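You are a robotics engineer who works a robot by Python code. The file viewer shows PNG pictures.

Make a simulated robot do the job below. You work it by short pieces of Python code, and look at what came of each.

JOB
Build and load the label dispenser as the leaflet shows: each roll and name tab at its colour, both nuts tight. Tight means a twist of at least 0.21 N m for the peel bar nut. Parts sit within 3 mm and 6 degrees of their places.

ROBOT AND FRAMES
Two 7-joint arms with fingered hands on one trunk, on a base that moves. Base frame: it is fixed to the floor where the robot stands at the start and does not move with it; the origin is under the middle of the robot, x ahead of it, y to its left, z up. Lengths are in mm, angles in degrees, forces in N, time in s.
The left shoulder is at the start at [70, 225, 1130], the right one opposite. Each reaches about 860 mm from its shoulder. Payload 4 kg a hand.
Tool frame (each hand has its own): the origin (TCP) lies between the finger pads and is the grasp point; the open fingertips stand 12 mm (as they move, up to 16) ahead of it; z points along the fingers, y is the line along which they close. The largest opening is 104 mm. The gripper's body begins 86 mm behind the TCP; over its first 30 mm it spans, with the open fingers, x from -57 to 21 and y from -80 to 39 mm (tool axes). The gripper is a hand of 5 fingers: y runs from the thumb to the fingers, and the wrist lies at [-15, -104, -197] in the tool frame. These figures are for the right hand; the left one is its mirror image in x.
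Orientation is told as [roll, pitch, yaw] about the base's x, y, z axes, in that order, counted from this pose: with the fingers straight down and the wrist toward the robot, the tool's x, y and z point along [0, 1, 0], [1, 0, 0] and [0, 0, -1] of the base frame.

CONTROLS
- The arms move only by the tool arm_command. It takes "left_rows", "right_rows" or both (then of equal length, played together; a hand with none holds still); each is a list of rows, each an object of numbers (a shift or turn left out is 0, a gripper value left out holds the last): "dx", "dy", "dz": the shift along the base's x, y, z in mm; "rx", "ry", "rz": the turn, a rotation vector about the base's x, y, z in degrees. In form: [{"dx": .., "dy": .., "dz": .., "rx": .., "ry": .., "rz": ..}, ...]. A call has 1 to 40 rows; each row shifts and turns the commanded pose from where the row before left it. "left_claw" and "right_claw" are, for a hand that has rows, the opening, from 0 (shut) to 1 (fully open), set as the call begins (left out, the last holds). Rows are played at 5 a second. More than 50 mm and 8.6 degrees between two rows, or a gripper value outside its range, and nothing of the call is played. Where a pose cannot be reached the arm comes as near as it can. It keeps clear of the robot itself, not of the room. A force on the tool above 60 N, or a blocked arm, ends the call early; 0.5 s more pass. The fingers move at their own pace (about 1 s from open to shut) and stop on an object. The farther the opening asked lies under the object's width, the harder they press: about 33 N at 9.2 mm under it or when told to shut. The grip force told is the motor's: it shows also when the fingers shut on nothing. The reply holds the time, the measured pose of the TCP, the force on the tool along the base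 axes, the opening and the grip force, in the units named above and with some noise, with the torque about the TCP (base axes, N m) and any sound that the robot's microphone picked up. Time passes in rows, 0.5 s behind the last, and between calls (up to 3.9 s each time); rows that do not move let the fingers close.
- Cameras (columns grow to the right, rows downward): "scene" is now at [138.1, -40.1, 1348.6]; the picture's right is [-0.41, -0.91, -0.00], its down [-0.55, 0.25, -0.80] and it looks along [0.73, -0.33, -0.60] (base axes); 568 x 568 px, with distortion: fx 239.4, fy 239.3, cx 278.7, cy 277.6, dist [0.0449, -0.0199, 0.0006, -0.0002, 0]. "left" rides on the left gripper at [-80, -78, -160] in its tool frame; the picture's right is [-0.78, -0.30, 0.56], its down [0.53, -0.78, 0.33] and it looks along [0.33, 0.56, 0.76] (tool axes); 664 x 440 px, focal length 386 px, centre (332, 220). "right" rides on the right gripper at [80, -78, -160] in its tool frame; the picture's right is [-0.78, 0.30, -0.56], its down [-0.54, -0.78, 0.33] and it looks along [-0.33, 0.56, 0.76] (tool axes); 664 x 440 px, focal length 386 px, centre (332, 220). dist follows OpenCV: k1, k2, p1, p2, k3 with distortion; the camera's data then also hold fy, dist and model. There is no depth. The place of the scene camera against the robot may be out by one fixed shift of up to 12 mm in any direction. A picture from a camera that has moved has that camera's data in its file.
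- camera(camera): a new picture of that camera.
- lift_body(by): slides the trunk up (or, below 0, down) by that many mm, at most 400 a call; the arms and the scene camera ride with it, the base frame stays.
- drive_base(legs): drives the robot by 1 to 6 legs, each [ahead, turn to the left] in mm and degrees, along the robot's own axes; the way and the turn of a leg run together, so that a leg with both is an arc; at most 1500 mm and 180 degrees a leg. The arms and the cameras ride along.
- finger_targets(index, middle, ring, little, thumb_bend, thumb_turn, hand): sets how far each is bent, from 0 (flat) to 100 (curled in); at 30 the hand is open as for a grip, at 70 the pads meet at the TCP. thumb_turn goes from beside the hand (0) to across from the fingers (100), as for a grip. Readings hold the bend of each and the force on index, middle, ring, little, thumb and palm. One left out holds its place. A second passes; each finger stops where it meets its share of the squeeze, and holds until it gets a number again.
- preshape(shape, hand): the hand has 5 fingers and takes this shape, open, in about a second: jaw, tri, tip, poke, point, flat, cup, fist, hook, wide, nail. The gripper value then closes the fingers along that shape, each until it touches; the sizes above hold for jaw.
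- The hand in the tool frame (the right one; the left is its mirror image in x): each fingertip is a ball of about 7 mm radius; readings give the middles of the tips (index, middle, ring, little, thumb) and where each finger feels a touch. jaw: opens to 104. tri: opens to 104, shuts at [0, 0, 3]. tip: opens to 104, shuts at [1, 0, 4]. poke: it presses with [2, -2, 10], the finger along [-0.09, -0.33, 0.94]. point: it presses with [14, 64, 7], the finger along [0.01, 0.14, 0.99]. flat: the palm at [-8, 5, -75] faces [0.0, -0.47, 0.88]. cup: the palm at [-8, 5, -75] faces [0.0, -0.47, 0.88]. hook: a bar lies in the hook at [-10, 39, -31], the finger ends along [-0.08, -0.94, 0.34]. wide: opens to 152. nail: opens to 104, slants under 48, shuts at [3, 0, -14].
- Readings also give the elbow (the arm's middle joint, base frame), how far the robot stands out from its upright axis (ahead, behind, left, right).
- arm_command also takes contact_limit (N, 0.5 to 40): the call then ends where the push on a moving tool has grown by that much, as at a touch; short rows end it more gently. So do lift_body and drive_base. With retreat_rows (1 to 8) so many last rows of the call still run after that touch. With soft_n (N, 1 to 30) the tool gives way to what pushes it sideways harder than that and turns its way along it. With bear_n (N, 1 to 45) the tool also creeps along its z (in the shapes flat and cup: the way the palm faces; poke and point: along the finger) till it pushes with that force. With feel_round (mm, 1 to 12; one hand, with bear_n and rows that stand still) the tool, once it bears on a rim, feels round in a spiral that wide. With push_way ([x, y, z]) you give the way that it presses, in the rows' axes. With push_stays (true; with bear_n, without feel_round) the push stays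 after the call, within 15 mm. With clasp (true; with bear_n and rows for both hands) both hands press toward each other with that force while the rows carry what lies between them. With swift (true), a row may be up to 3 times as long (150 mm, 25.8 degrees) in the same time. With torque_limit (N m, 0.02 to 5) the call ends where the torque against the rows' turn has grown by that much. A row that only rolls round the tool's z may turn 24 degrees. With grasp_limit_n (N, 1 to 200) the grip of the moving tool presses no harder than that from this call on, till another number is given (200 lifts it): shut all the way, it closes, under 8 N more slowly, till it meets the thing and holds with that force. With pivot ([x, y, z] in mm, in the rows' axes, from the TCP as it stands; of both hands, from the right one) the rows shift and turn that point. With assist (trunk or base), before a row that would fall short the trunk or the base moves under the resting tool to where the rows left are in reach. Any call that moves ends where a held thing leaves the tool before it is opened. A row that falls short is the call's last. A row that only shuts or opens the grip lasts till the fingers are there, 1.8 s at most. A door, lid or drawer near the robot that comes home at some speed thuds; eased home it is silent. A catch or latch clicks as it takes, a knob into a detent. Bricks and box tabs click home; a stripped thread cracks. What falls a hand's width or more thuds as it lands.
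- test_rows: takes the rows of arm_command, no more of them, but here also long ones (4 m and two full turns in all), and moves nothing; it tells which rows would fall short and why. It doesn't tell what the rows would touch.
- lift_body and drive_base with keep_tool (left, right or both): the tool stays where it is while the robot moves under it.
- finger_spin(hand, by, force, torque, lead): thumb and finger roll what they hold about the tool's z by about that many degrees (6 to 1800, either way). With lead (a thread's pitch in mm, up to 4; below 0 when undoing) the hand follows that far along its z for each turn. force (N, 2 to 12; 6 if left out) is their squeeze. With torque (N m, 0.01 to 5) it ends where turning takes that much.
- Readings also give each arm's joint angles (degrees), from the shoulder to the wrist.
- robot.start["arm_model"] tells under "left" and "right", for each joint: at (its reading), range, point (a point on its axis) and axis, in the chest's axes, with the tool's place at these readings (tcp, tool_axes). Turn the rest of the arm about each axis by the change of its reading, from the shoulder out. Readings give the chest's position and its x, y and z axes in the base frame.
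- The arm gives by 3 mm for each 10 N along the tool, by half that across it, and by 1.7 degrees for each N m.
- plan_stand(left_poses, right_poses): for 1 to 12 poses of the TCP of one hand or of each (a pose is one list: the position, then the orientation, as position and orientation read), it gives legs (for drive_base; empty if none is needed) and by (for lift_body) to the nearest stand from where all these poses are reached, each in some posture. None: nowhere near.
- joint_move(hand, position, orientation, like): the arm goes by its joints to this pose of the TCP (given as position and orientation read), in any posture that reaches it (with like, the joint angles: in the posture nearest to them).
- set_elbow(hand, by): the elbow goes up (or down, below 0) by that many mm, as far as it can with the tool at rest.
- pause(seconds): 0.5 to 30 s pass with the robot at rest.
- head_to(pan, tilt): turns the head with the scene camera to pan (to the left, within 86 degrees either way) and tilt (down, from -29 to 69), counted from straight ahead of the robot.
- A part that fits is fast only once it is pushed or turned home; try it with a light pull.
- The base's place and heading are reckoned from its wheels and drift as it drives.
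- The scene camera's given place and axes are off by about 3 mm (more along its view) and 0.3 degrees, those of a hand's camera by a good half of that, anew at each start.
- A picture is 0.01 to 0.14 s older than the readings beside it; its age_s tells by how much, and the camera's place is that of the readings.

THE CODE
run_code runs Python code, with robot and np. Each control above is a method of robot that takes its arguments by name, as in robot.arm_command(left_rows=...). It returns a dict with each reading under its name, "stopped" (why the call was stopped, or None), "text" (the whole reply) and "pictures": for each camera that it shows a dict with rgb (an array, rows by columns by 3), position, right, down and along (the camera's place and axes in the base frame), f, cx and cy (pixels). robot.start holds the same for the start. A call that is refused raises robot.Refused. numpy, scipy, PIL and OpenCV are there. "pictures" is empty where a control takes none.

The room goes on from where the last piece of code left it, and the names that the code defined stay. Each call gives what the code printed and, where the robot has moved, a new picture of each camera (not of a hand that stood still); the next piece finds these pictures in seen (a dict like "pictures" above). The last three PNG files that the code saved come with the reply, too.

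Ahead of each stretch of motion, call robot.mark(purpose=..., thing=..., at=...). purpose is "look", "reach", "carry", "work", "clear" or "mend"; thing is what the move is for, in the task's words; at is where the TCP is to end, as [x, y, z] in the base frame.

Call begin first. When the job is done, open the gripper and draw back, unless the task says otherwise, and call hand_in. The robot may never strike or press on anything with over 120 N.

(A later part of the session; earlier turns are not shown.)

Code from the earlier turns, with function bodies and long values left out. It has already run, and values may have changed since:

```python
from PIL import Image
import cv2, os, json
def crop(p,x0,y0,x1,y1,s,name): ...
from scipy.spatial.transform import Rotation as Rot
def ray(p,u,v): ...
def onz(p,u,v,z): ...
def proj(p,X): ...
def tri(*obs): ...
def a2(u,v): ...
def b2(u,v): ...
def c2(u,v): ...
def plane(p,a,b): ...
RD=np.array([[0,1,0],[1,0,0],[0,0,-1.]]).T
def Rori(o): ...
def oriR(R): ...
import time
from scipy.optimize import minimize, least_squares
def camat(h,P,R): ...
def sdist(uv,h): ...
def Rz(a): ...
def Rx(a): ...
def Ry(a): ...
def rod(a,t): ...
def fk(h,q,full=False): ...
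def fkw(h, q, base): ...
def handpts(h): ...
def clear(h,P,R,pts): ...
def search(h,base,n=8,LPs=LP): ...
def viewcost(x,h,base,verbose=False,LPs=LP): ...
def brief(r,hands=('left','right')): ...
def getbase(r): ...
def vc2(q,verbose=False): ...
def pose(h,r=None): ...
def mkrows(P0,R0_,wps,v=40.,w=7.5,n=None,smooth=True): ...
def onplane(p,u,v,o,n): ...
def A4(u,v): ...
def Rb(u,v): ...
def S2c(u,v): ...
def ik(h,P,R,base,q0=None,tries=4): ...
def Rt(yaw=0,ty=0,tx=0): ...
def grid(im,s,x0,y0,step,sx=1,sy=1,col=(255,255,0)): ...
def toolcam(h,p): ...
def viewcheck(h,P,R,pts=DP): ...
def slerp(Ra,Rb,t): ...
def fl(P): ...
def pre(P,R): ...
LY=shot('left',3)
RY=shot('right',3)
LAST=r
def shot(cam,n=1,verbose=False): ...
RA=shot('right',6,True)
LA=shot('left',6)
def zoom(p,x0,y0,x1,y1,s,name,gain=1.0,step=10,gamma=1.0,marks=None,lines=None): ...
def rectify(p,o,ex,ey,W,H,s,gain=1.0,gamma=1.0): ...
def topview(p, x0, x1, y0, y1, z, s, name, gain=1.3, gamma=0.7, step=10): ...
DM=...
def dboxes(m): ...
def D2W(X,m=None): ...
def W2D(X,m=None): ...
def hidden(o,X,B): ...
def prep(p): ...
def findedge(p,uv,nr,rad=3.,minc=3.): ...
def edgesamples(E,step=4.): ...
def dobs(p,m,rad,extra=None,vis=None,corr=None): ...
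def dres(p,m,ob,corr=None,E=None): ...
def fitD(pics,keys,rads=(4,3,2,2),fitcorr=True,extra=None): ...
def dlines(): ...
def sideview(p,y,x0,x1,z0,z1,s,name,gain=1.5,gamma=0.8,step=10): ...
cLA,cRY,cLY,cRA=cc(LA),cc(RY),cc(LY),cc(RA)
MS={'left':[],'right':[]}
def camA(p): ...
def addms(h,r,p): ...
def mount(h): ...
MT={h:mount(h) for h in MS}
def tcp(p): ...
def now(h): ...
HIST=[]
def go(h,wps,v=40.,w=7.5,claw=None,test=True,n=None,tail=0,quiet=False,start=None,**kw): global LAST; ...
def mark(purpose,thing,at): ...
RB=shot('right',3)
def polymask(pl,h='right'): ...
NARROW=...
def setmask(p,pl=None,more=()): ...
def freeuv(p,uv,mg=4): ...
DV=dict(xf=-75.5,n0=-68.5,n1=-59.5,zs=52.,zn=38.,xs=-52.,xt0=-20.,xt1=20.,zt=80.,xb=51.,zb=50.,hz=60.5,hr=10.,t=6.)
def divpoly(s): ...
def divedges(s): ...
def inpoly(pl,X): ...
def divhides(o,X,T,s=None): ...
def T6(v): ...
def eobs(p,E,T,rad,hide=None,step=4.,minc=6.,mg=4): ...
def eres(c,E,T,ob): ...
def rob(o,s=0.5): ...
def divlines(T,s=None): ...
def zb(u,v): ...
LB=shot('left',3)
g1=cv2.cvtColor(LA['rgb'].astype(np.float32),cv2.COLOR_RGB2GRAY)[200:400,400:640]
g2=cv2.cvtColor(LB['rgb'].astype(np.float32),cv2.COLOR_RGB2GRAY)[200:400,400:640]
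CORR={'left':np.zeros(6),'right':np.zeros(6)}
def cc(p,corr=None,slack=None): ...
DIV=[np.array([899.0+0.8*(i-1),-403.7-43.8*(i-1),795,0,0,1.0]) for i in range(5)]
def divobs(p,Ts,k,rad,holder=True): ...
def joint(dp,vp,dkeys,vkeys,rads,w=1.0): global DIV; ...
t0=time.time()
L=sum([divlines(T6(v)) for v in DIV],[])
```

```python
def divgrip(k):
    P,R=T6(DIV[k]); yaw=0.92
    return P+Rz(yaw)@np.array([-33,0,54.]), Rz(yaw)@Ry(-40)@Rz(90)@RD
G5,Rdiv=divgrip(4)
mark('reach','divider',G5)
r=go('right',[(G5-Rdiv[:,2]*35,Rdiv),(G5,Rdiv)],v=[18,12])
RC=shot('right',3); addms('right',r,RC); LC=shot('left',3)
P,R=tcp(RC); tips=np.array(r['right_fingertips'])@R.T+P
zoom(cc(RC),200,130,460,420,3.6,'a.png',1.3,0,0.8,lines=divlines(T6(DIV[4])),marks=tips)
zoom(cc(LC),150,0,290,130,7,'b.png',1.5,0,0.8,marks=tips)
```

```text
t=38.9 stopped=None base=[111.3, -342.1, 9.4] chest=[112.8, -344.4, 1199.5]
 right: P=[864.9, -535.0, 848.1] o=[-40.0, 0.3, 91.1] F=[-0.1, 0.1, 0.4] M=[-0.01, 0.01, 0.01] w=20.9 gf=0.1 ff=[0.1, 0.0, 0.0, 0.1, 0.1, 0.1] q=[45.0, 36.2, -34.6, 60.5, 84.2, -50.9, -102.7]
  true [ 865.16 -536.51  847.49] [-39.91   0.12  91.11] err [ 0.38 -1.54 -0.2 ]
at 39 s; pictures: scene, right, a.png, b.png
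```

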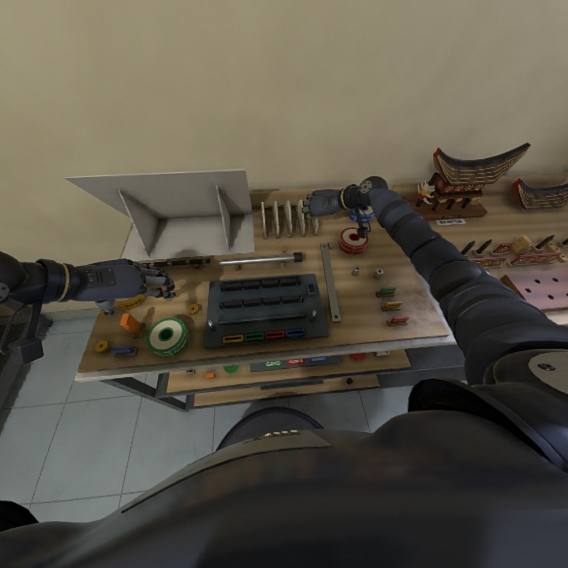

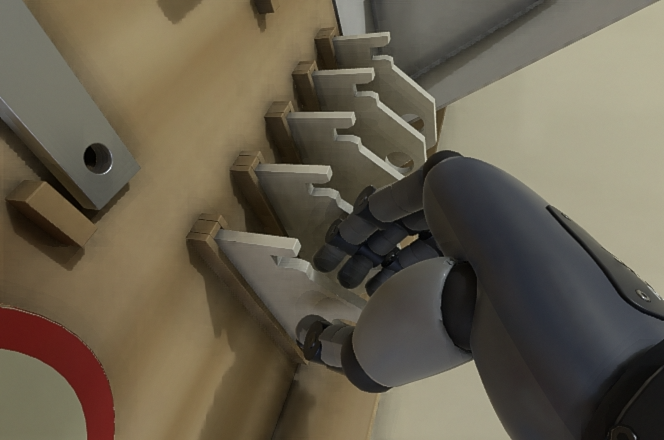

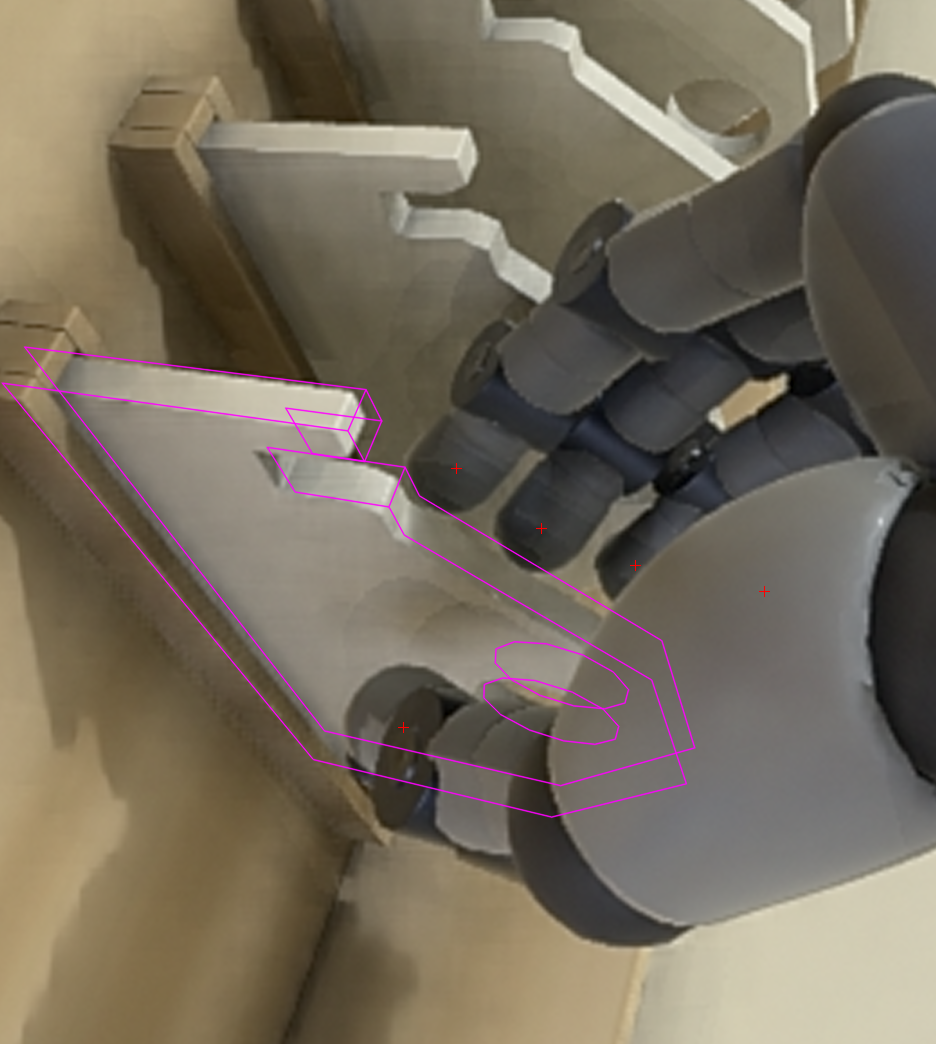

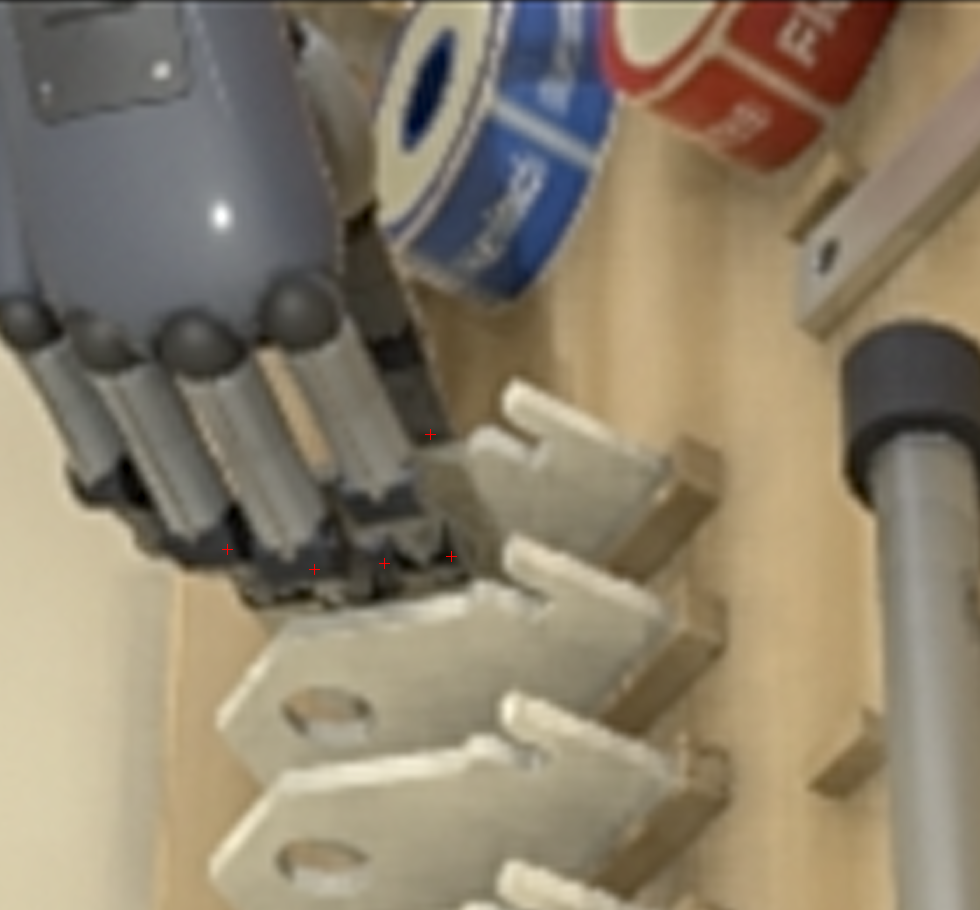

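```python
addms('left',r,LC); addms('left',HIST[0],LB)
for h in MS:
    for t,R in MS[h]: print(h,t,Rot.from_matrix(MT[h][1].T@R).as_rotvec(degrees=True))
for rr,p in ((HIST[0],RB),(HIST[1],RC)):
    b=list(rr['chest position']); A=np.array(rr['chest axes']).T
    P,R=fk('right',rr['right_joint angles']); print(A@P+b,rr['right_position'],tcp(p)[0])
print(LC['position'],LB['position'])
```

```text
left [ -79.9   -76.42 -160.73] [-0.09 -0.06  0.03]
left [ -78.26  -76.65 -160.04] [-0.09 -0.01 -0.12]
left [ -78.26  -76.56 -160.15] [-0.09 -0.01 -0.12]
left [ -78.26  -76.56 -160.15] [-0.1  -0.01 -0.13]
right [  78.08  -78.94 -159.54] [ 0.2  -0.17  0.01]
right [  79.62  -77.35 -158.58] [-0.02  0.1  -0.1 ]
right [  81.78  -79.67 -160.05] [-0.08  0.14 -0.01]
right [  79.77  -79.55 -159.21] [0.08 0.05 0.18]
[ 827.47 -537.13  897.61] [828.9, -537.4, 897.7] [ 827.46 -539.41  896.92]
[ 864.33 -533.95  849.34] [864.9, -535.0, 848.1] [ 865.16 -536.51  847.49]
[ 374.   -55.2 1076.3] [ 374.1  -55.2 1076.3]
at 39 s; pictures: none, as the robot has not moved
```

```python
def locate(p,objs,rads=(5,3,2),sg=(1.5,0.15),verbose=True):
    """objs: list of (E,T,hide). fits the picture's slack"""
    p['slack']=np.array(p.get('slack',np.zeros(6)),float)
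    for rad in rads:
        obs=[eobs(p,E,T,rad,hd,step=3.) for E,T,hd in objs]
        def res(x):
            c=cc(p,None,x)
            return np.concatenate([rob(eres(c,E,T,ob)) for (E,T,hd),ob in zip(objs,obs)]+[x/np.array([sg[0]]*3+[sg[1]]*3)*1.0])
        r=least_squares(res,p['slack'],max_nfev=20); p['slack']=r.x
    e=np.concatenate([eres(cc(p),E,T,ob) for (E,T,hd),ob in zip(objs,obs)])
    if verbose: print(p['cam'],'n',len(e),'med',np.median(np.abs(e)).round(2),'slack',p['slack'])
def divobjs(ks,poses=None):
    Ts=[T6((poses or DIV)[k]) for k in ks]
    def hide(o,Xw,X):
        h=X[:,2]<14
        for T in Ts: h=h|divhides(o,Xw,T)
        return h
    E=divedges(DV); return [(E,T,hide) for T in Ts]
def tcpv(p):
    """TCP as the picture itself says (after locate)"""
    q=cc(p,np.zeros(6)); return tcp(q)
setmask(RC,NARROW); locate(RC,divobjs(range(5)))
for p in (RB,RC): P,R=tcpv(p); print(P,oriR(R))
print('commanded shift',G5-tcp(RB)[0],'seen shift',tcpv(RC)[0]-tcpv(RB)[0],'reported',tcp(RC)[0]-tcp(RB)[0])
```

```text
right n 332 med 0.2 slack [ 1.44  0.12 -0.04  0.12  0.   -0.16]
[ 827.5  -539.42  896.84] [-40.14  -0.15  90.74]
[ 865.37 -535.81  848.88] [-39.97   0.21  91.28]
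commanded shift [ 37.32   4.45 -49.23] seen shift [ 37.87   3.61 -47.96] reported [ 37.7    2.9  -49.43]
at 39 s; pictures: none, as the robot has not moved
```

```python
def grip(h,claw=0.0,n=1,quiet=False,**kw):
    global LAST
    a={h+'_rows':[{'dx':0.0}]*n,h+'_claw':float(claw)}; a.update(kw)
    r=robot.arm_command(**a); LAST=r; HIST.append(r)
    if not quiet: brief(r,[h]); print('  tips',r[h+'_fingertips']); extras(r)
    return r
KNOWN=set(robot.start.keys())
def extras(r):
    for k in r:
        if k not in KNOWN and 'joints allow' not in k: print('  ',k,':',r[k])
def rel(h,d,rv=(0,0,0),n=1,tail=0,claw=None,quiet=False,**kw):
    global LAST
    rows=[dict(zip(('dx','dy','dz','rx','ry','rz'),[float(t)/n for t in list(d)+list(rv)]))]*n+[{'dx':0.0}]*tail
    a={h+'_rows':rows}; a.update(kw)
    if claw is not None: a[h+'_claw']=float(claw)
    r=robot.arm_command(**a); LAST=r; HIST.append(r)
    if not quiet: brief(r,[h]); extras(r)
    return r
r=grip('right',0.0)
mark('carry','divider',[555,-234,890])
r=rel('right',[0,0,24],n=3)
RD1=shot('right',3)
zoom(cc(RD1),160,130,460,420,3.3,'a.png',1.3,0,0.8)
```

```text
t=40.9 stopped=None base=[111.3, -342.1, 9.4] chest=[112.8, -344.8, 1199.5]
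 right: P=[864.9, -534.6, 848.0] o=[-39.8, 0.5, 91.3] F=[-0.1, -1.5, 0.2] M=[-0.11, 0.06, 0.17] w=0.0 gf=33.0 ff=[15.6, 8.4, 6.6, 0.0, 32.1, 0.0] q=[45.1, 36.2, -34.7, 60.4, 84.2, -51.2, -102.8]
  tips [[7.3, 5.4, 3.8], [-12.0, 6.0, 2.6], [-26.5, 5.5, 0.5], [-42.7, 4.0, -12.5], [1.0, -8.0, 1.8]]
   left_mean force : [-0.14, -0.07, -0.05]
   right_mean force : [0.4, -0.57, 0.19]
   right_touch : [[6.5, 2.3, 3.9], [-12.3, 0.9, 3.5], [-26.4, 1.2, 0.8], None, [-0.1, -4.6, 1.2]]
t=41.9 stopped=None base=[111.3, -342.1, 9.4] chest=[112.8, -344.7, 1199.5]
 right: P=[864.8, -533.9, 872.0] o=[-39.8, 0.2, 91.1] F=[0.3, 0.1, -0.2] M=[-0.01, 0.01, 0.01] w=0.0 gf=32.6 ff=[20.3, 6.8, 3.1, 0.1, 30.0, 0.0] q=[46.3, 37.5, -34.7, 63.4, 83.0, -52.7, -99.0]
   right_touch : [[6.9, 5.1, 4.0], [-11.6, 1.0, 2.3], [-24.3, -2.0, -0.5], None, [1.3, -2.5, 2.6]]
at 42 s; pictures: scene, right, a.png
```

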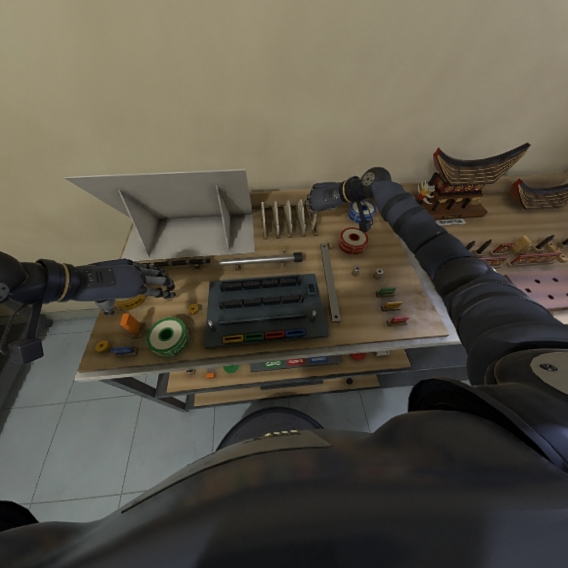

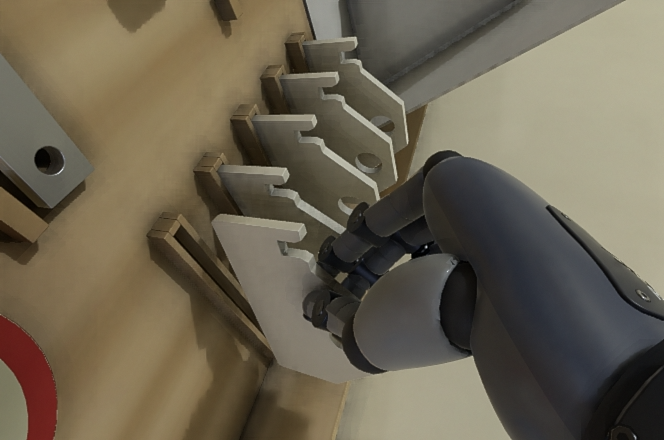

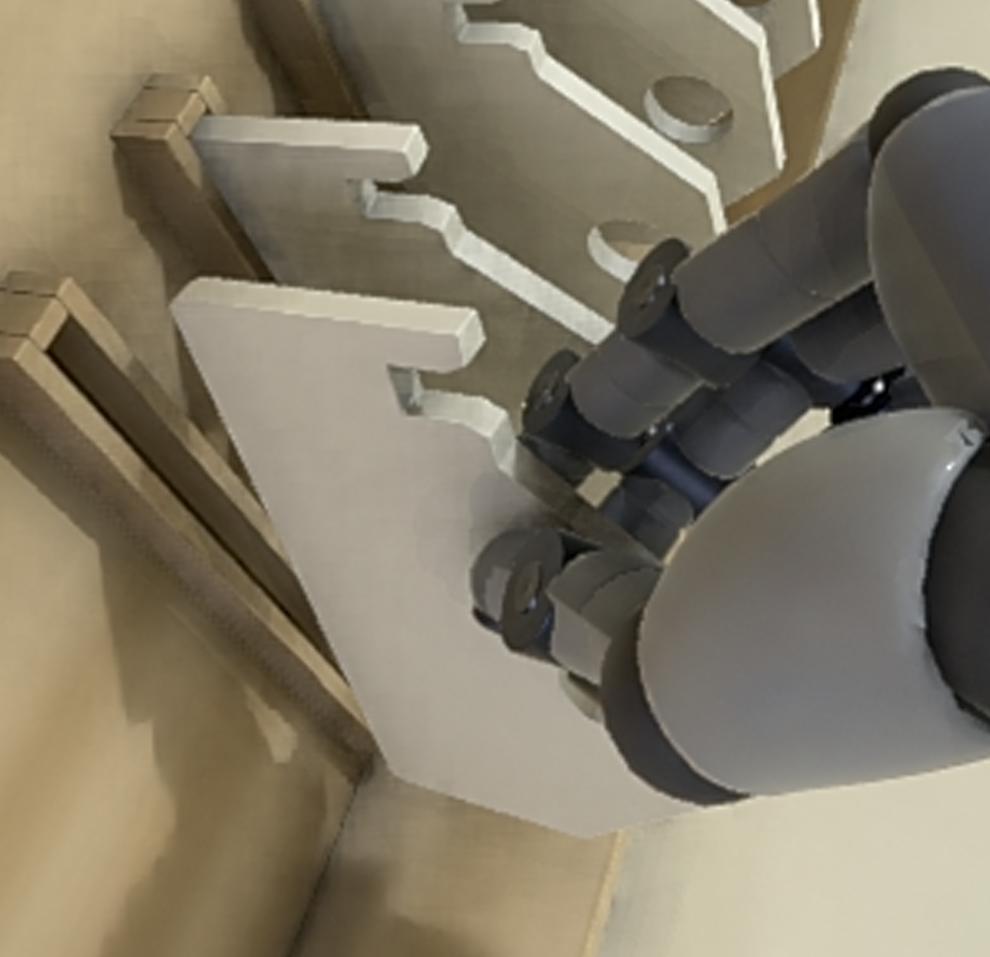

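```python
DV.setdefault('z0',3.0)
def divpoly(s): return np.array([(s['xf'],s['z0']),(s['xf'],s['zs']),(s['n0'],s['zs']),(s['n0'],s['zn']),(s['n1'],s['zn']),(s['n1'],s['zs']),(s['xs'],s['zs']),(s['xt0'],s['zt']),(s['xt1'],s['zt']),(s['xb'],s['zb']),(s['xb'],s['z0'])])
SHUT=[(317,258),(320,238),(345,222),(352,203),(368,200),(425,165),(430,152),(445,150),(480,158),(555,203),(664,283),(664,440),(520,440),(472,352),(430,362),(385,376),(355,368),(340,342),(326,332),(303,322),(301,298),(315,288),(350,295),(362,298),(360,290),(335,272)]
LD1=shot('left',3); setmask(RD1,SHUT)
locate(RD1,divobjs(range(3)))
def heldobs(p,T,rad,others=(),boxes=None):
    def hide(o,Xw,X):
        h=divhides(o,Xw,T)
        for T2 in others: h=h|divhides(o,Xw,T2)
        if boxes is not None: h=h|hidden(W2D(o),W2D(Xw),boxes)
        return h
    return eobs(p,divedges(DV),T,rad,hide,step=2.5,minc=4.,mg=2.5)
def fitheld(pics,v0,rads=(8,5,3,2,1.5),keys=(),others=(),boxes=None,prior=None):
    v=np.array(v0,float)
    for rad in rads:
        obs=[heldobs(p,T6(v),rad,others,boxes) for p in pics]; cs=[cc(p) for p in pics]
        x0=np.r_[v,[DV[k] for k in keys]]
        def res(x):
            s=dict(DV); s.update(zip(keys,x[6:])); E=divedges(s); T=T6(x[:6])
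            out=[rob(eres(c,E,T,ob),max(0.5,rad/4)) for c,ob in zip(cs,obs)]+[(x-x0)*0.05]
            if prior is not None: out.append(prior(T))
            return np.concatenate(out)
        r=least_squares(res,x0,max_nfev=30); v=r.x[:6]; DV.update(zip(keys,map(float,r.x[6:])))
    J=r.jac; sd=np.sqrt(np.diag(np.linalg.inv(J.T@J)))*0.5
    print('held',v,'sd',sd[:6],[(len(ob[0]),float(np.median(np.abs(eres(c,divedges(DV),T6(v),ob))).round(2))) for c,ob in zip(cs,obs) if len(ob[0])],{k:round(DV[k],2) for k in keys})
    return v
v0=DIV[4]+[0,0,24,0,0,0]
a=zoom(cc(RD1),190,180,400,400,4,None,1.3,0,0.8,lines=divlines(T6(v0)))
b=zoom(cc(LD1),150,10,260,120,8,None,1.5,0,0.8,lines=divlines(T6(v0)))
Image.fromarray(np.hstack([a,b])).save('a.png')
```

```text
right n 289 med 0.12 slack [ 0.68 -0.63 -0.8   0.03  0.04 -0.03]
at 42 s; pictures: a.png
```

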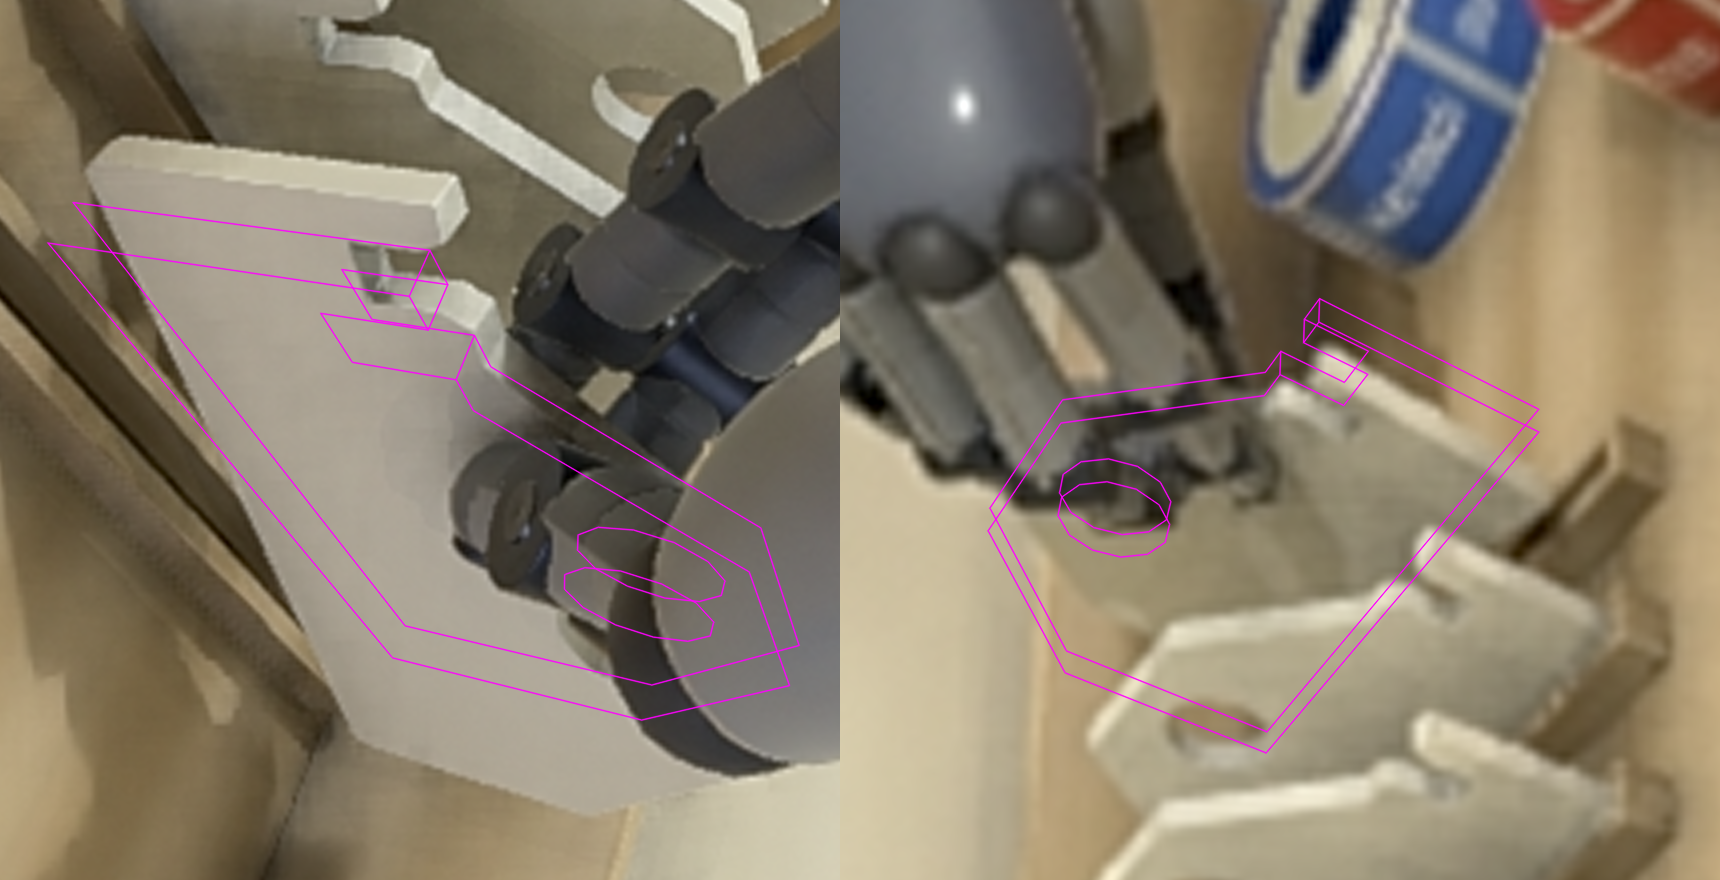

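```python
def fitpts(obs,v0):
    def res(x):
        P,R=T6(x); return np.concatenate([proj(c,R@np.array(X,float)+P)-uv for c,X,uv in obs]+[(x-v0)*0.02])
    r=least_squares(res,np.array(v0,float)); print('pts',r.x,'res',np.abs(r.fun[:-6]).max().round(1)); return r.x
c1,c2_=cc(RD1),cc(LD1); z4=lambda u,v:(190+u/4,180+v/4)
s=DV
v1=fitpts([(c1,(s['xf'],-3,s['zs']),z4(437,205)),(c1,(s['xf'],3,s['zs']),z4(455,173)),(c1,(s['xf'],-3,s['z0']),z4(88,168)),(c1,(s['xb'],-3,s['z0']),z4(357,738)),(c1,(s['xb'],-3,s['zb']),z4(592,814)),(c1,(s['n1'],-3,s['zs']),z4(473,315)),(c2_,(s['xf']+3,0,s['zs']),(150+490/8,10+358/8))],v0)
setmask(LD1,more=[[(150,0),(215,0),(208,75),(150,75)]])
v1=fitheld([RD1,LD1],v1,rads=(4,3,2,1.5),keys=('z0','xb','zb'),others=[T6(DIV[3]),T6(DIV[2])])
a=zoom(cc(RD1),190,180,400,400,4,None,1.3,0,0.8,lines=divlines(T6(v1)))
b=zoom(cc(LD1),150,10,260,120,8,None,1.5,0,0.8,lines=divlines(T6(v1)))
Image.fromarray(np.hstack([a,b])).save('a.png')
P,R=tcpv(RD1); Pd,Rd=T6(v1); print('plate normal in tool',R.T@Rd[:,1],'TCP in plate',Rd.T@(P-Pd))
```

```text
pts [ 896.98 -539.01  816.71    0.86   -0.33  -12.  ] res 2.8
held [ 899.16 -538.25  819.71    4.11   -2.78  -13.03] sd [0.11 0.11 0.18 0.15 0.12 0.08] [(149, 0.15), (65, 0.12)] {'z0': -0.92, 'xb': 49.74, 'zb': 43.81}
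plate normal in tool [-0.24  0.97  0.1 ] TCP in plate [-32.07  -0.17  55.03]
at 42 s; pictures: a.png
```

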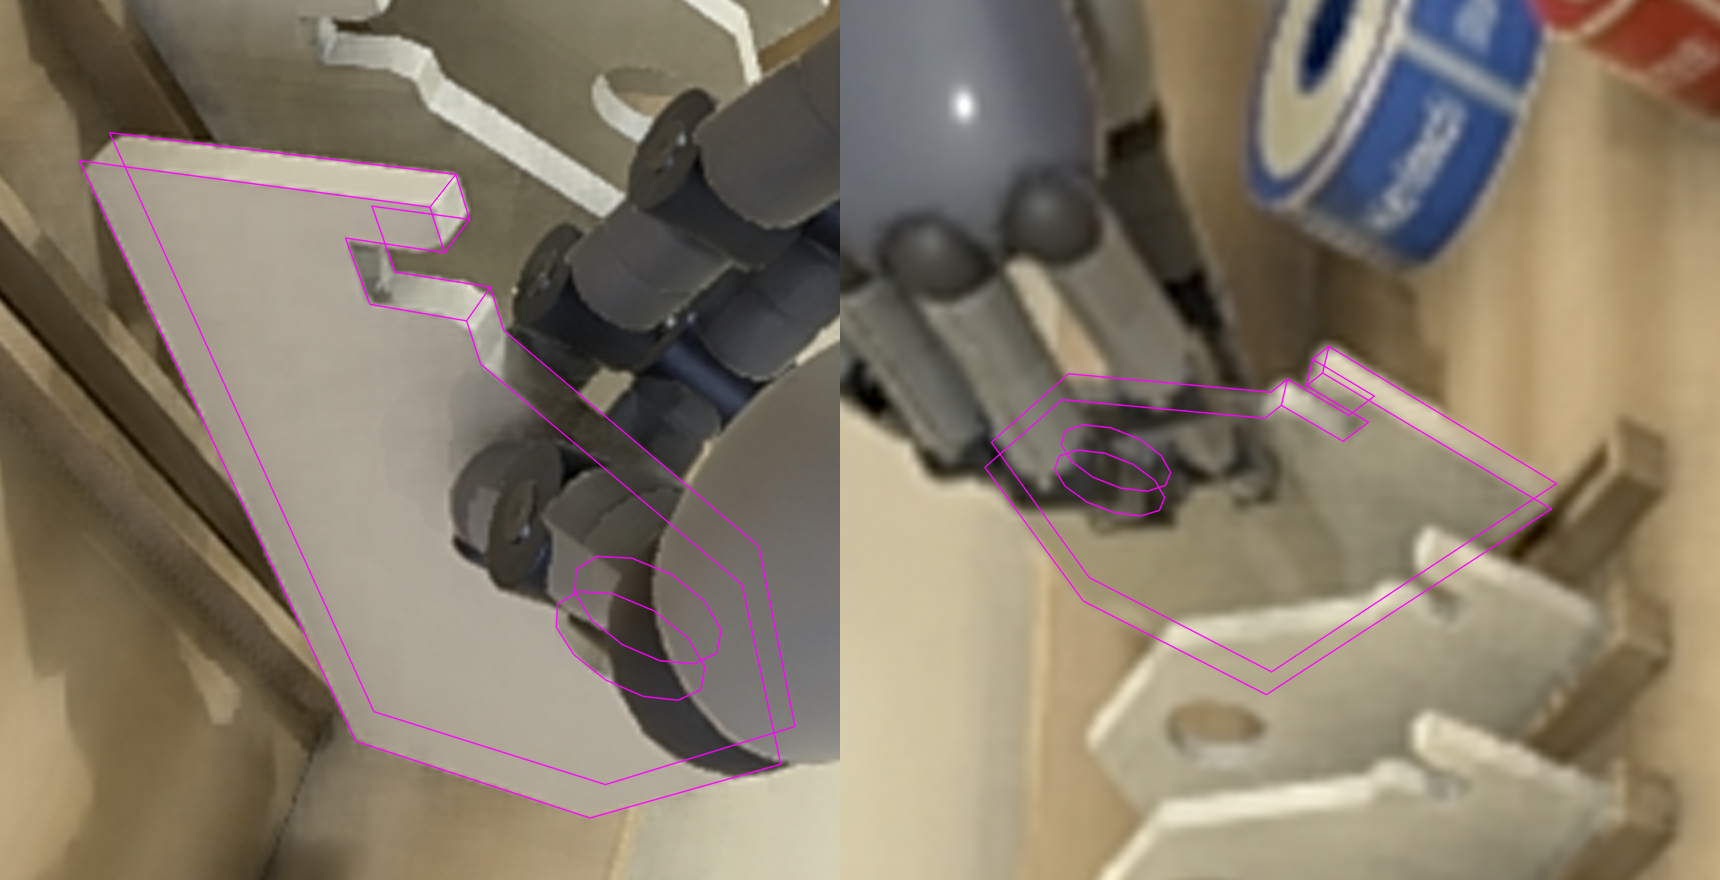

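```python
def inhand(p,v):
    P,R=tcpv(p); Pd,Rd=T6(v); return R.T@(Pd-P),R.T@Rd
def handfor(G,Pd,Rd):
    R=Rd@G[1].T; return Pd-R@G[0],R
def slotT(i,dz=0.):
    xo=(DM['f1']+DM['b0'])/2-(DV['xf']+DV['xb'])/2
    return D2W([xo,(2-i)*DM['pitch'],dz-DV['z0']]),Rz(DM['yaw'])
GH=inhand(RD1,v1)
Ph,Rh=handfor(GH,*slotT(0,DM['rh']+8)); print(Ph,oriR(Rh))
def handW(h,P,R,shut=False):
    A=handpts(h).copy()
    if shut:
        s=1 if h=='right' else -1
        A=np.vstack([np.array([(6*s,7,4,9),(-11*s,7,4,9),(-27*s,8,0,9),(-42*s,10,-12,9),(0,-8,3,9),(6*s,32,-25,11),(-40*s,32,-35,11),(12*s,32,-70,14),(-45*s,25,-75,14),(0,-25,-40,16)],float),A[8:]])
    return A[:,:3]@R.T+P,A[:,3]
def gap(a,b):
    d=np.linalg.norm(a[0][:,None]-b[0][None],axis=2)-a[1][:,None]-b[1][None]; return d.min()
PLn,RLn=now('left')
for dz in (0,30,-30): print(gap(handW('right',Ph+[0,0,dz],Rh,True),handW('left',PLn,RLn)))
P0,R0_=now('right')
wps=[(P0+[-50,0,62],slerp(R0_,Rh,0.2)),(P0+[-150,60,80],slerp(R0_,Rh,0.6)),(Ph+[0,0,30],Rh),(Ph,Rh)]
print(robot.test_rows(right_rows=mkrows(P0,R0_,wps,[30,40,40,12]))['text'])
```

```text
[ 553.08 -234.27  892.55] [-36.21   3.64 105.16]
19.064362409306696
24.36677178181138
25.304975254911184
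every row is in reach
right fingertips at the last pose, as now bent (base frame): [[549.0, -227.0, 885.0], [563.0, -225.0, 897.0], [573.0, -225.0, 909.0], [577.0, -222.0, 927.0], [554.0, -241.0, 890.0]]
at 42 s; pictures: scene
```

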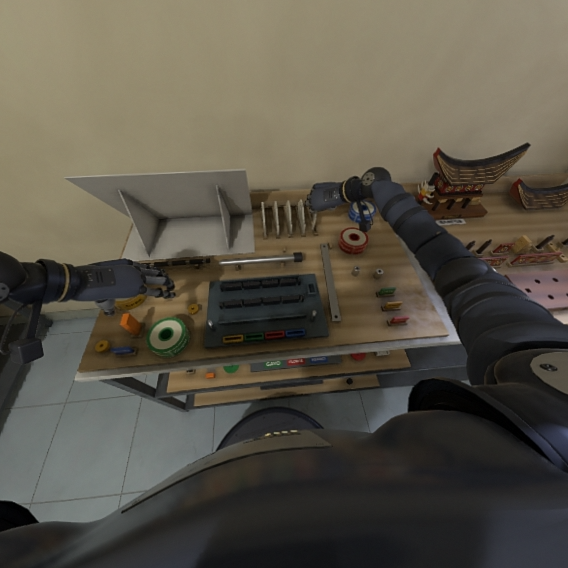

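```python
def go2(wl,wr,vl=40.,vr=40.,w=7.5,lclaw=None,rclaw=None,startl=None,startr=None,**kw):
    global LAST
    sl=startl or now('left'); sr=startr or now('right')
    a=mkrows(*sl,wl,vl,w); b=mkrows(*sr,wr,vr,w); n=max(len(a),len(b))
    a=mkrows(*sl,wl,vl,w,n); b=mkrows(*sr,wr,vr,w,n)
    t=robot.test_rows(left_rows=a,right_rows=b)
    if not t['text'].startswith('every'): print(t['text']); raise RuntimeError('rows fall short')
    if lclaw is not None: kw['left_claw']=float(lclaw)
    if rclaw is not None: kw['right_claw']=float(rclaw)
    r=robot.arm_command(left_rows=a,right_rows=b,**kw); LAST=r; HIST.append(r); brief(r); extras(r); return r
mark('carry','divider',handfor(GH,*slotT(0))[0])
r=go2([(PLn+[0,55,0],RLn)],wps,vr=[30,40,40,12])
RE=shot('right',3); LE=shot('left',3); setmask(RE,SHUT)
P,R=tcp(RE); Pd,Rd=P+R@GH[0],R@GH[1]
def V6(P,R): return np.r_[P,Rot.from_matrix(R).as_euler('xyz',degrees=True)]
ve=V6(Pd,Rd); print(ve)
zoom(cc(RE),60,100,420,420,3.2,'a.png',1.3,0,0.7,lines=divlines(T6(ve))+dlines())
zoom(cc(LE),270,20,500,230,4.5,'b.png',1.5,0,0.7,lines=divlines(T6(ve))+dlines())
```

```text
t=46.4 stopped=None base=[111.3, -342.1, 9.4] chest=[112.7, -344.4, 1199.7]
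 left: P=[510.1, -33.2, 942.7] o=[14.9, 0.2, -70.9] F=[0.5, -0.9, -0.8] M=[-0.02, -0.01, 0.01] w=103.7 gf=0.1 ff=[0.1, 0.0, 0.0, 0.0, 0.0, 0.1] q=[82.0, 78.0, -93.3, 122.8, 96.6, -44.2, -46.4]
 right: P=[553.0, -234.2, 893.3] o=[-36.4, 3.5, 104.8] F=[0.7, -0.2, -0.1] M=[-0.04, 0.0, 0.0] w=0.0 gf=33.5 ff=[21.3, 8.1, 3.2, 0.1, 32.8, 0.2] q=[36.5, 23.0, -59.3, 120.0, 32.8, -68.3, -35.7]
   right_touch : [[6.6, 3.9, 4.8], [-11.2, 0.9, 3.4], [-26.4, -1.1, -0.6], None, [0.1, -2.8, 2.4]]
[ 583.21 -233.18  838.15    0.36   -0.12    0.65]
at 46 s; pictures: scene, right, left, a.png, b.png
```

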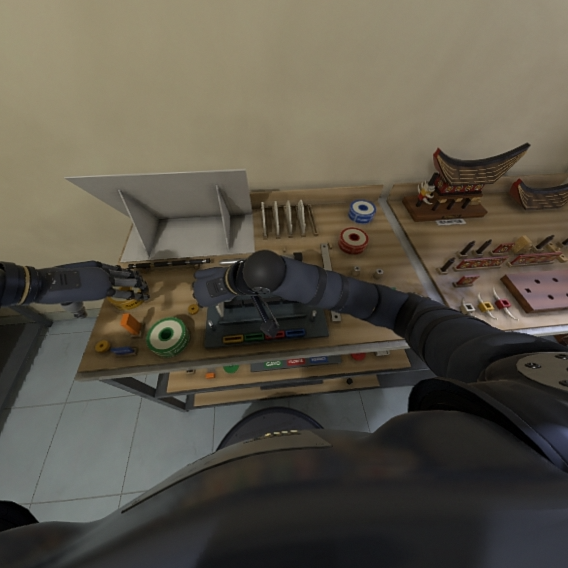

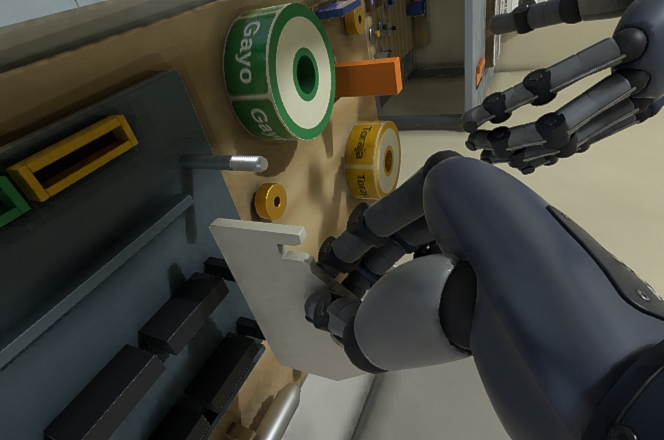

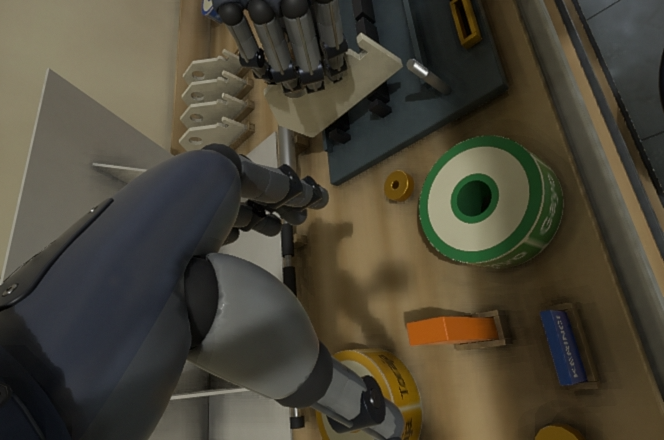

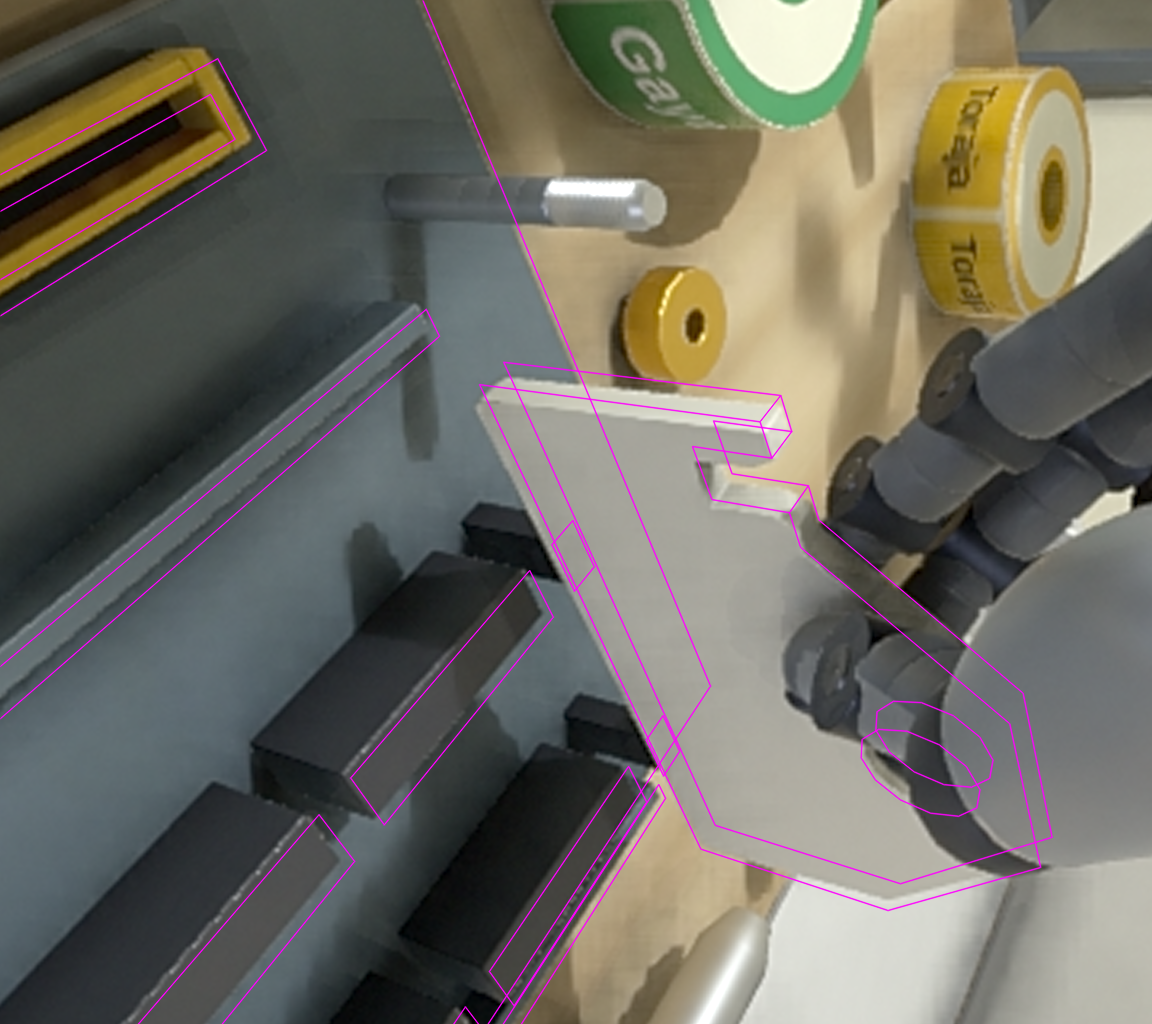

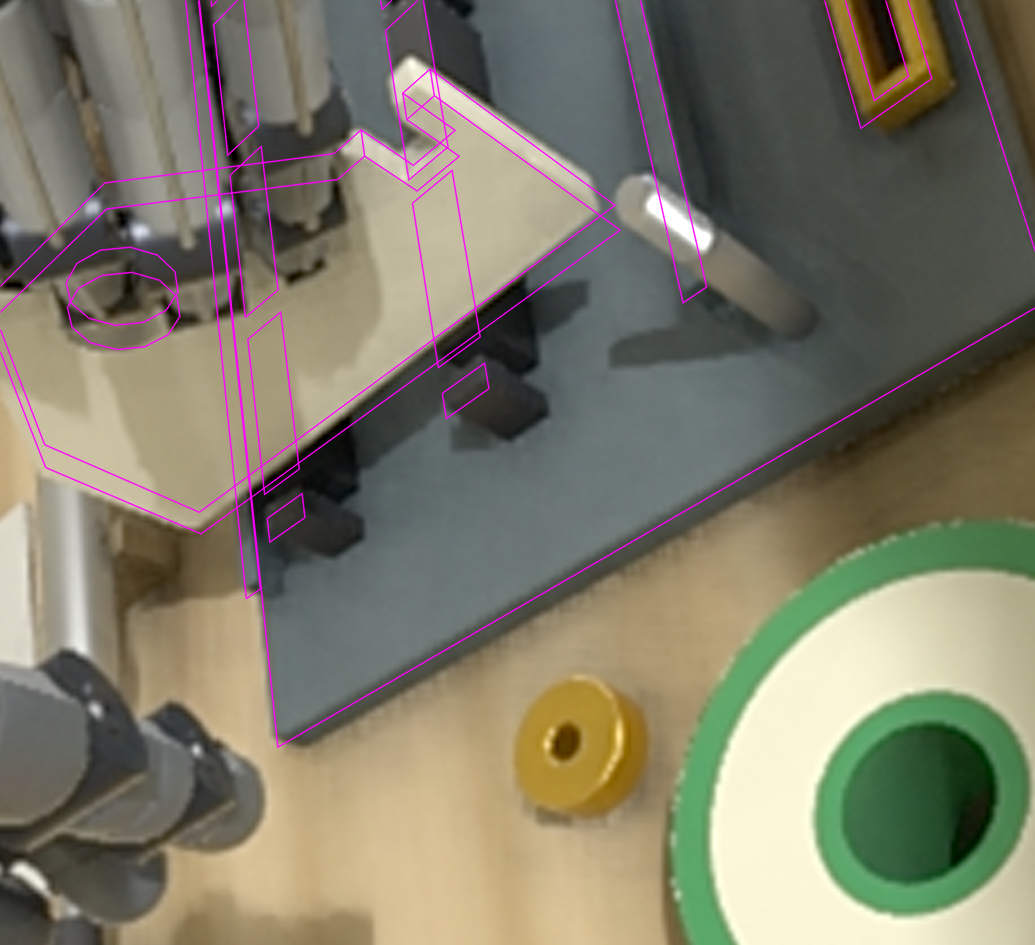

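```python
def dboxes(m):
    B=[];E=[]
    def rect(x0,x1,y0,y1,z):
        c=[(x0,y0,z),(x1,y0,z),(x1,y1,z),(x0,y1,z)]
        for i in range(4): E.append((c[i],c[(i+1)%4]))
    def box(x0,x1,y0,y1,z1,z0=0,full=False):
        B.append((x0,x1,y0,y1,z0,z1)); rect(x0,x1,y0,y1,z1)
        if full:
            rect(x0,x1,y0,y1,z0)
            for x in (x0,x1):
                for y in (y0,y1): E.append(((x,y,z0),(x,y,z1)))
    p,g=m['pitch'],m['gap']
    for s in (-1,1):
        x0,x1=s*m['rx']-m['rw']/2,s*m['rx']+m['rw']/2
        for i in range(4): box(x0,x1,(i-2)*p+g/2,(i-1)*p-g/2,m['rh'],full=True)
        box(x0,x1,2*p+g/2,2*p+g/2+m['endw'],m['rh'],full=True); box(x0,x1,-2*p-g/2-m['endw'],-2*p-g/2,m['rh'],full=True)
    box(m['f0'],m['f1'],-m['rl'],m['rl'],m['rdh']); box(m['b0'],m['b1'],-m['rl'],m['rl'],m['rdh'])
    box(m['bx0'],m['bx1'],m['by0'],m['by1'],0,-10)
    for i in range(4):
        y=(i-1.5)*p; box(m['tx']-m['tw']/2,m['tx']+m['tw']/2,y-m['tl']/2,y+m['tl']/2,m['th'],full=True)
        rect(m['tx']-m['tiw']/2,m['tx']+m['tiw']/2,y-m['til']/2,y+m['til']/2,m['th'])
    box(m['sx']-m['sw']/2,m['sx']+m['sw']/2,m['sy']-m['sl']/2,m['sy']+m['sl']/2,m['sh'])
    rect(m['sx']-m['siw']/2,m['sx']+m['siw']/2,m['sy']-m['sil']/2,m['sy']+m['sil']/2,m['sh'])
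    return np.array(B),np.array(E,float)
def dispobj(plates=(),extra=None):
    B,E=dboxes(DM)
    if extra is not None: B=np.vstack([B,extra])
    def hide(o,Xw,X):
        h=hidden(W2D(o),X,B)
        for T in plates: h=h|divhides(o,Xw,T)
        return h
    return (E,(np.array([DM['x'],DM['y'],DM['z']]),Rz(DM['yaw'])),hide)
def ball_mask(p,W,rr):
    c=cc(p); polys=[]
    for X,r_ in zip(W,rr):
        d=(X-c['position'])@c['along']
        if d>20:
            u=proj(c,X); a=np.linspace(0,2*np.pi,14); polys.append(np.c_[u[0]+np.cos(a)*r_*386/d,u[1]+np.sin(a)*r_*386/d])
    return polys
def otherhand(p,h,P,R):
    W,rr=handW(h,P,R,True); pl=ball_mask(p,W[:13],rr[:13]+1)
    hull=cv2.convexHull(np.clip(np.vstack(pl),-2000,3000).astype(np.int32))[:,0]
    return [hull]
def errD(v,i,dz):
    Pd,Rd=T6(v); out={}
    for nm,x in (('front',DV['xf']),('frail',-28),('brail',28),('back',DV['xb'])):
        out[nm]=W2D(Pd+Rd@[x,0,DV['z0']])-[0,(2-i)*DM['pitch'],0]
    print(' '.join(f'{k}{np.round(x,1).tolist()}' for k,x in out.items()),'rpy',Rot.from_matrix(Rz(-DM['yaw'])@Rd).as_euler('xyz',degrees=True))
setmask(LE,more=otherhand(LE,'right',P,R))
locate(RE,[dispobj([T6(ve)])],rads=(7,5,3,2,1.5)); locate(LE,[dispobj([T6(ve)])]+divobjs(range(4)),rads=(4,3,2,1.5))
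ve=fitheld([RE,LE],ve,rads=(7,5,3,2,1.5)); errD(ve,0,0)
v_=fitheld([RE],ve,rads=(2,1.5)); errD(v_,0,0)
zoom(cc(RE),60,100,420,420,3.2,'a.png',1.3,0,0.7,lines=divlines(T6(ve))+dlines())
zoom(cc(LE),250,20,500,200,4.5,'b.png',1.5,0,0.7,lines=divlines(T6(ve))+dlines())
```

```text
right n 429 med 0.33 slack [ 0.86  0.93  2.02 -0.11  0.04  0.07]
left n 769 med 0.18 slack [ 0.79  0.52  2.17 -0.12  0.01 -0.02]
held [ 584.94 -233.7   838.79   -1.88    0.7     2.51] sd [0.06 0.05 0.06 0.09 0.08 0.04] [(145, 0.19), (130, 0.19)] {}
front[-74.0, -2.2, 32.7] frail[-28.2, -0.9, 32.2] brail[27.8, 0.7, 31.5] back[49.5, 1.3, 31.2] rpy [-1.88  0.7   1.6 ]
held [ 585.94 -233.05  838.     -1.84    0.42    2.27] sd [0.3  0.18 0.23 0.11 0.11 0.09] [(147, 0.18)] {}
front[-73.0, -1.2, 31.6] frail[-27.2, -0.2, 31.3] brail[28.8, 1.2, 30.9] back[50.6, 1.7, 30.7] rpy [-1.84  0.42  1.36]
at 46 s; pictures: a.png, b.png
```

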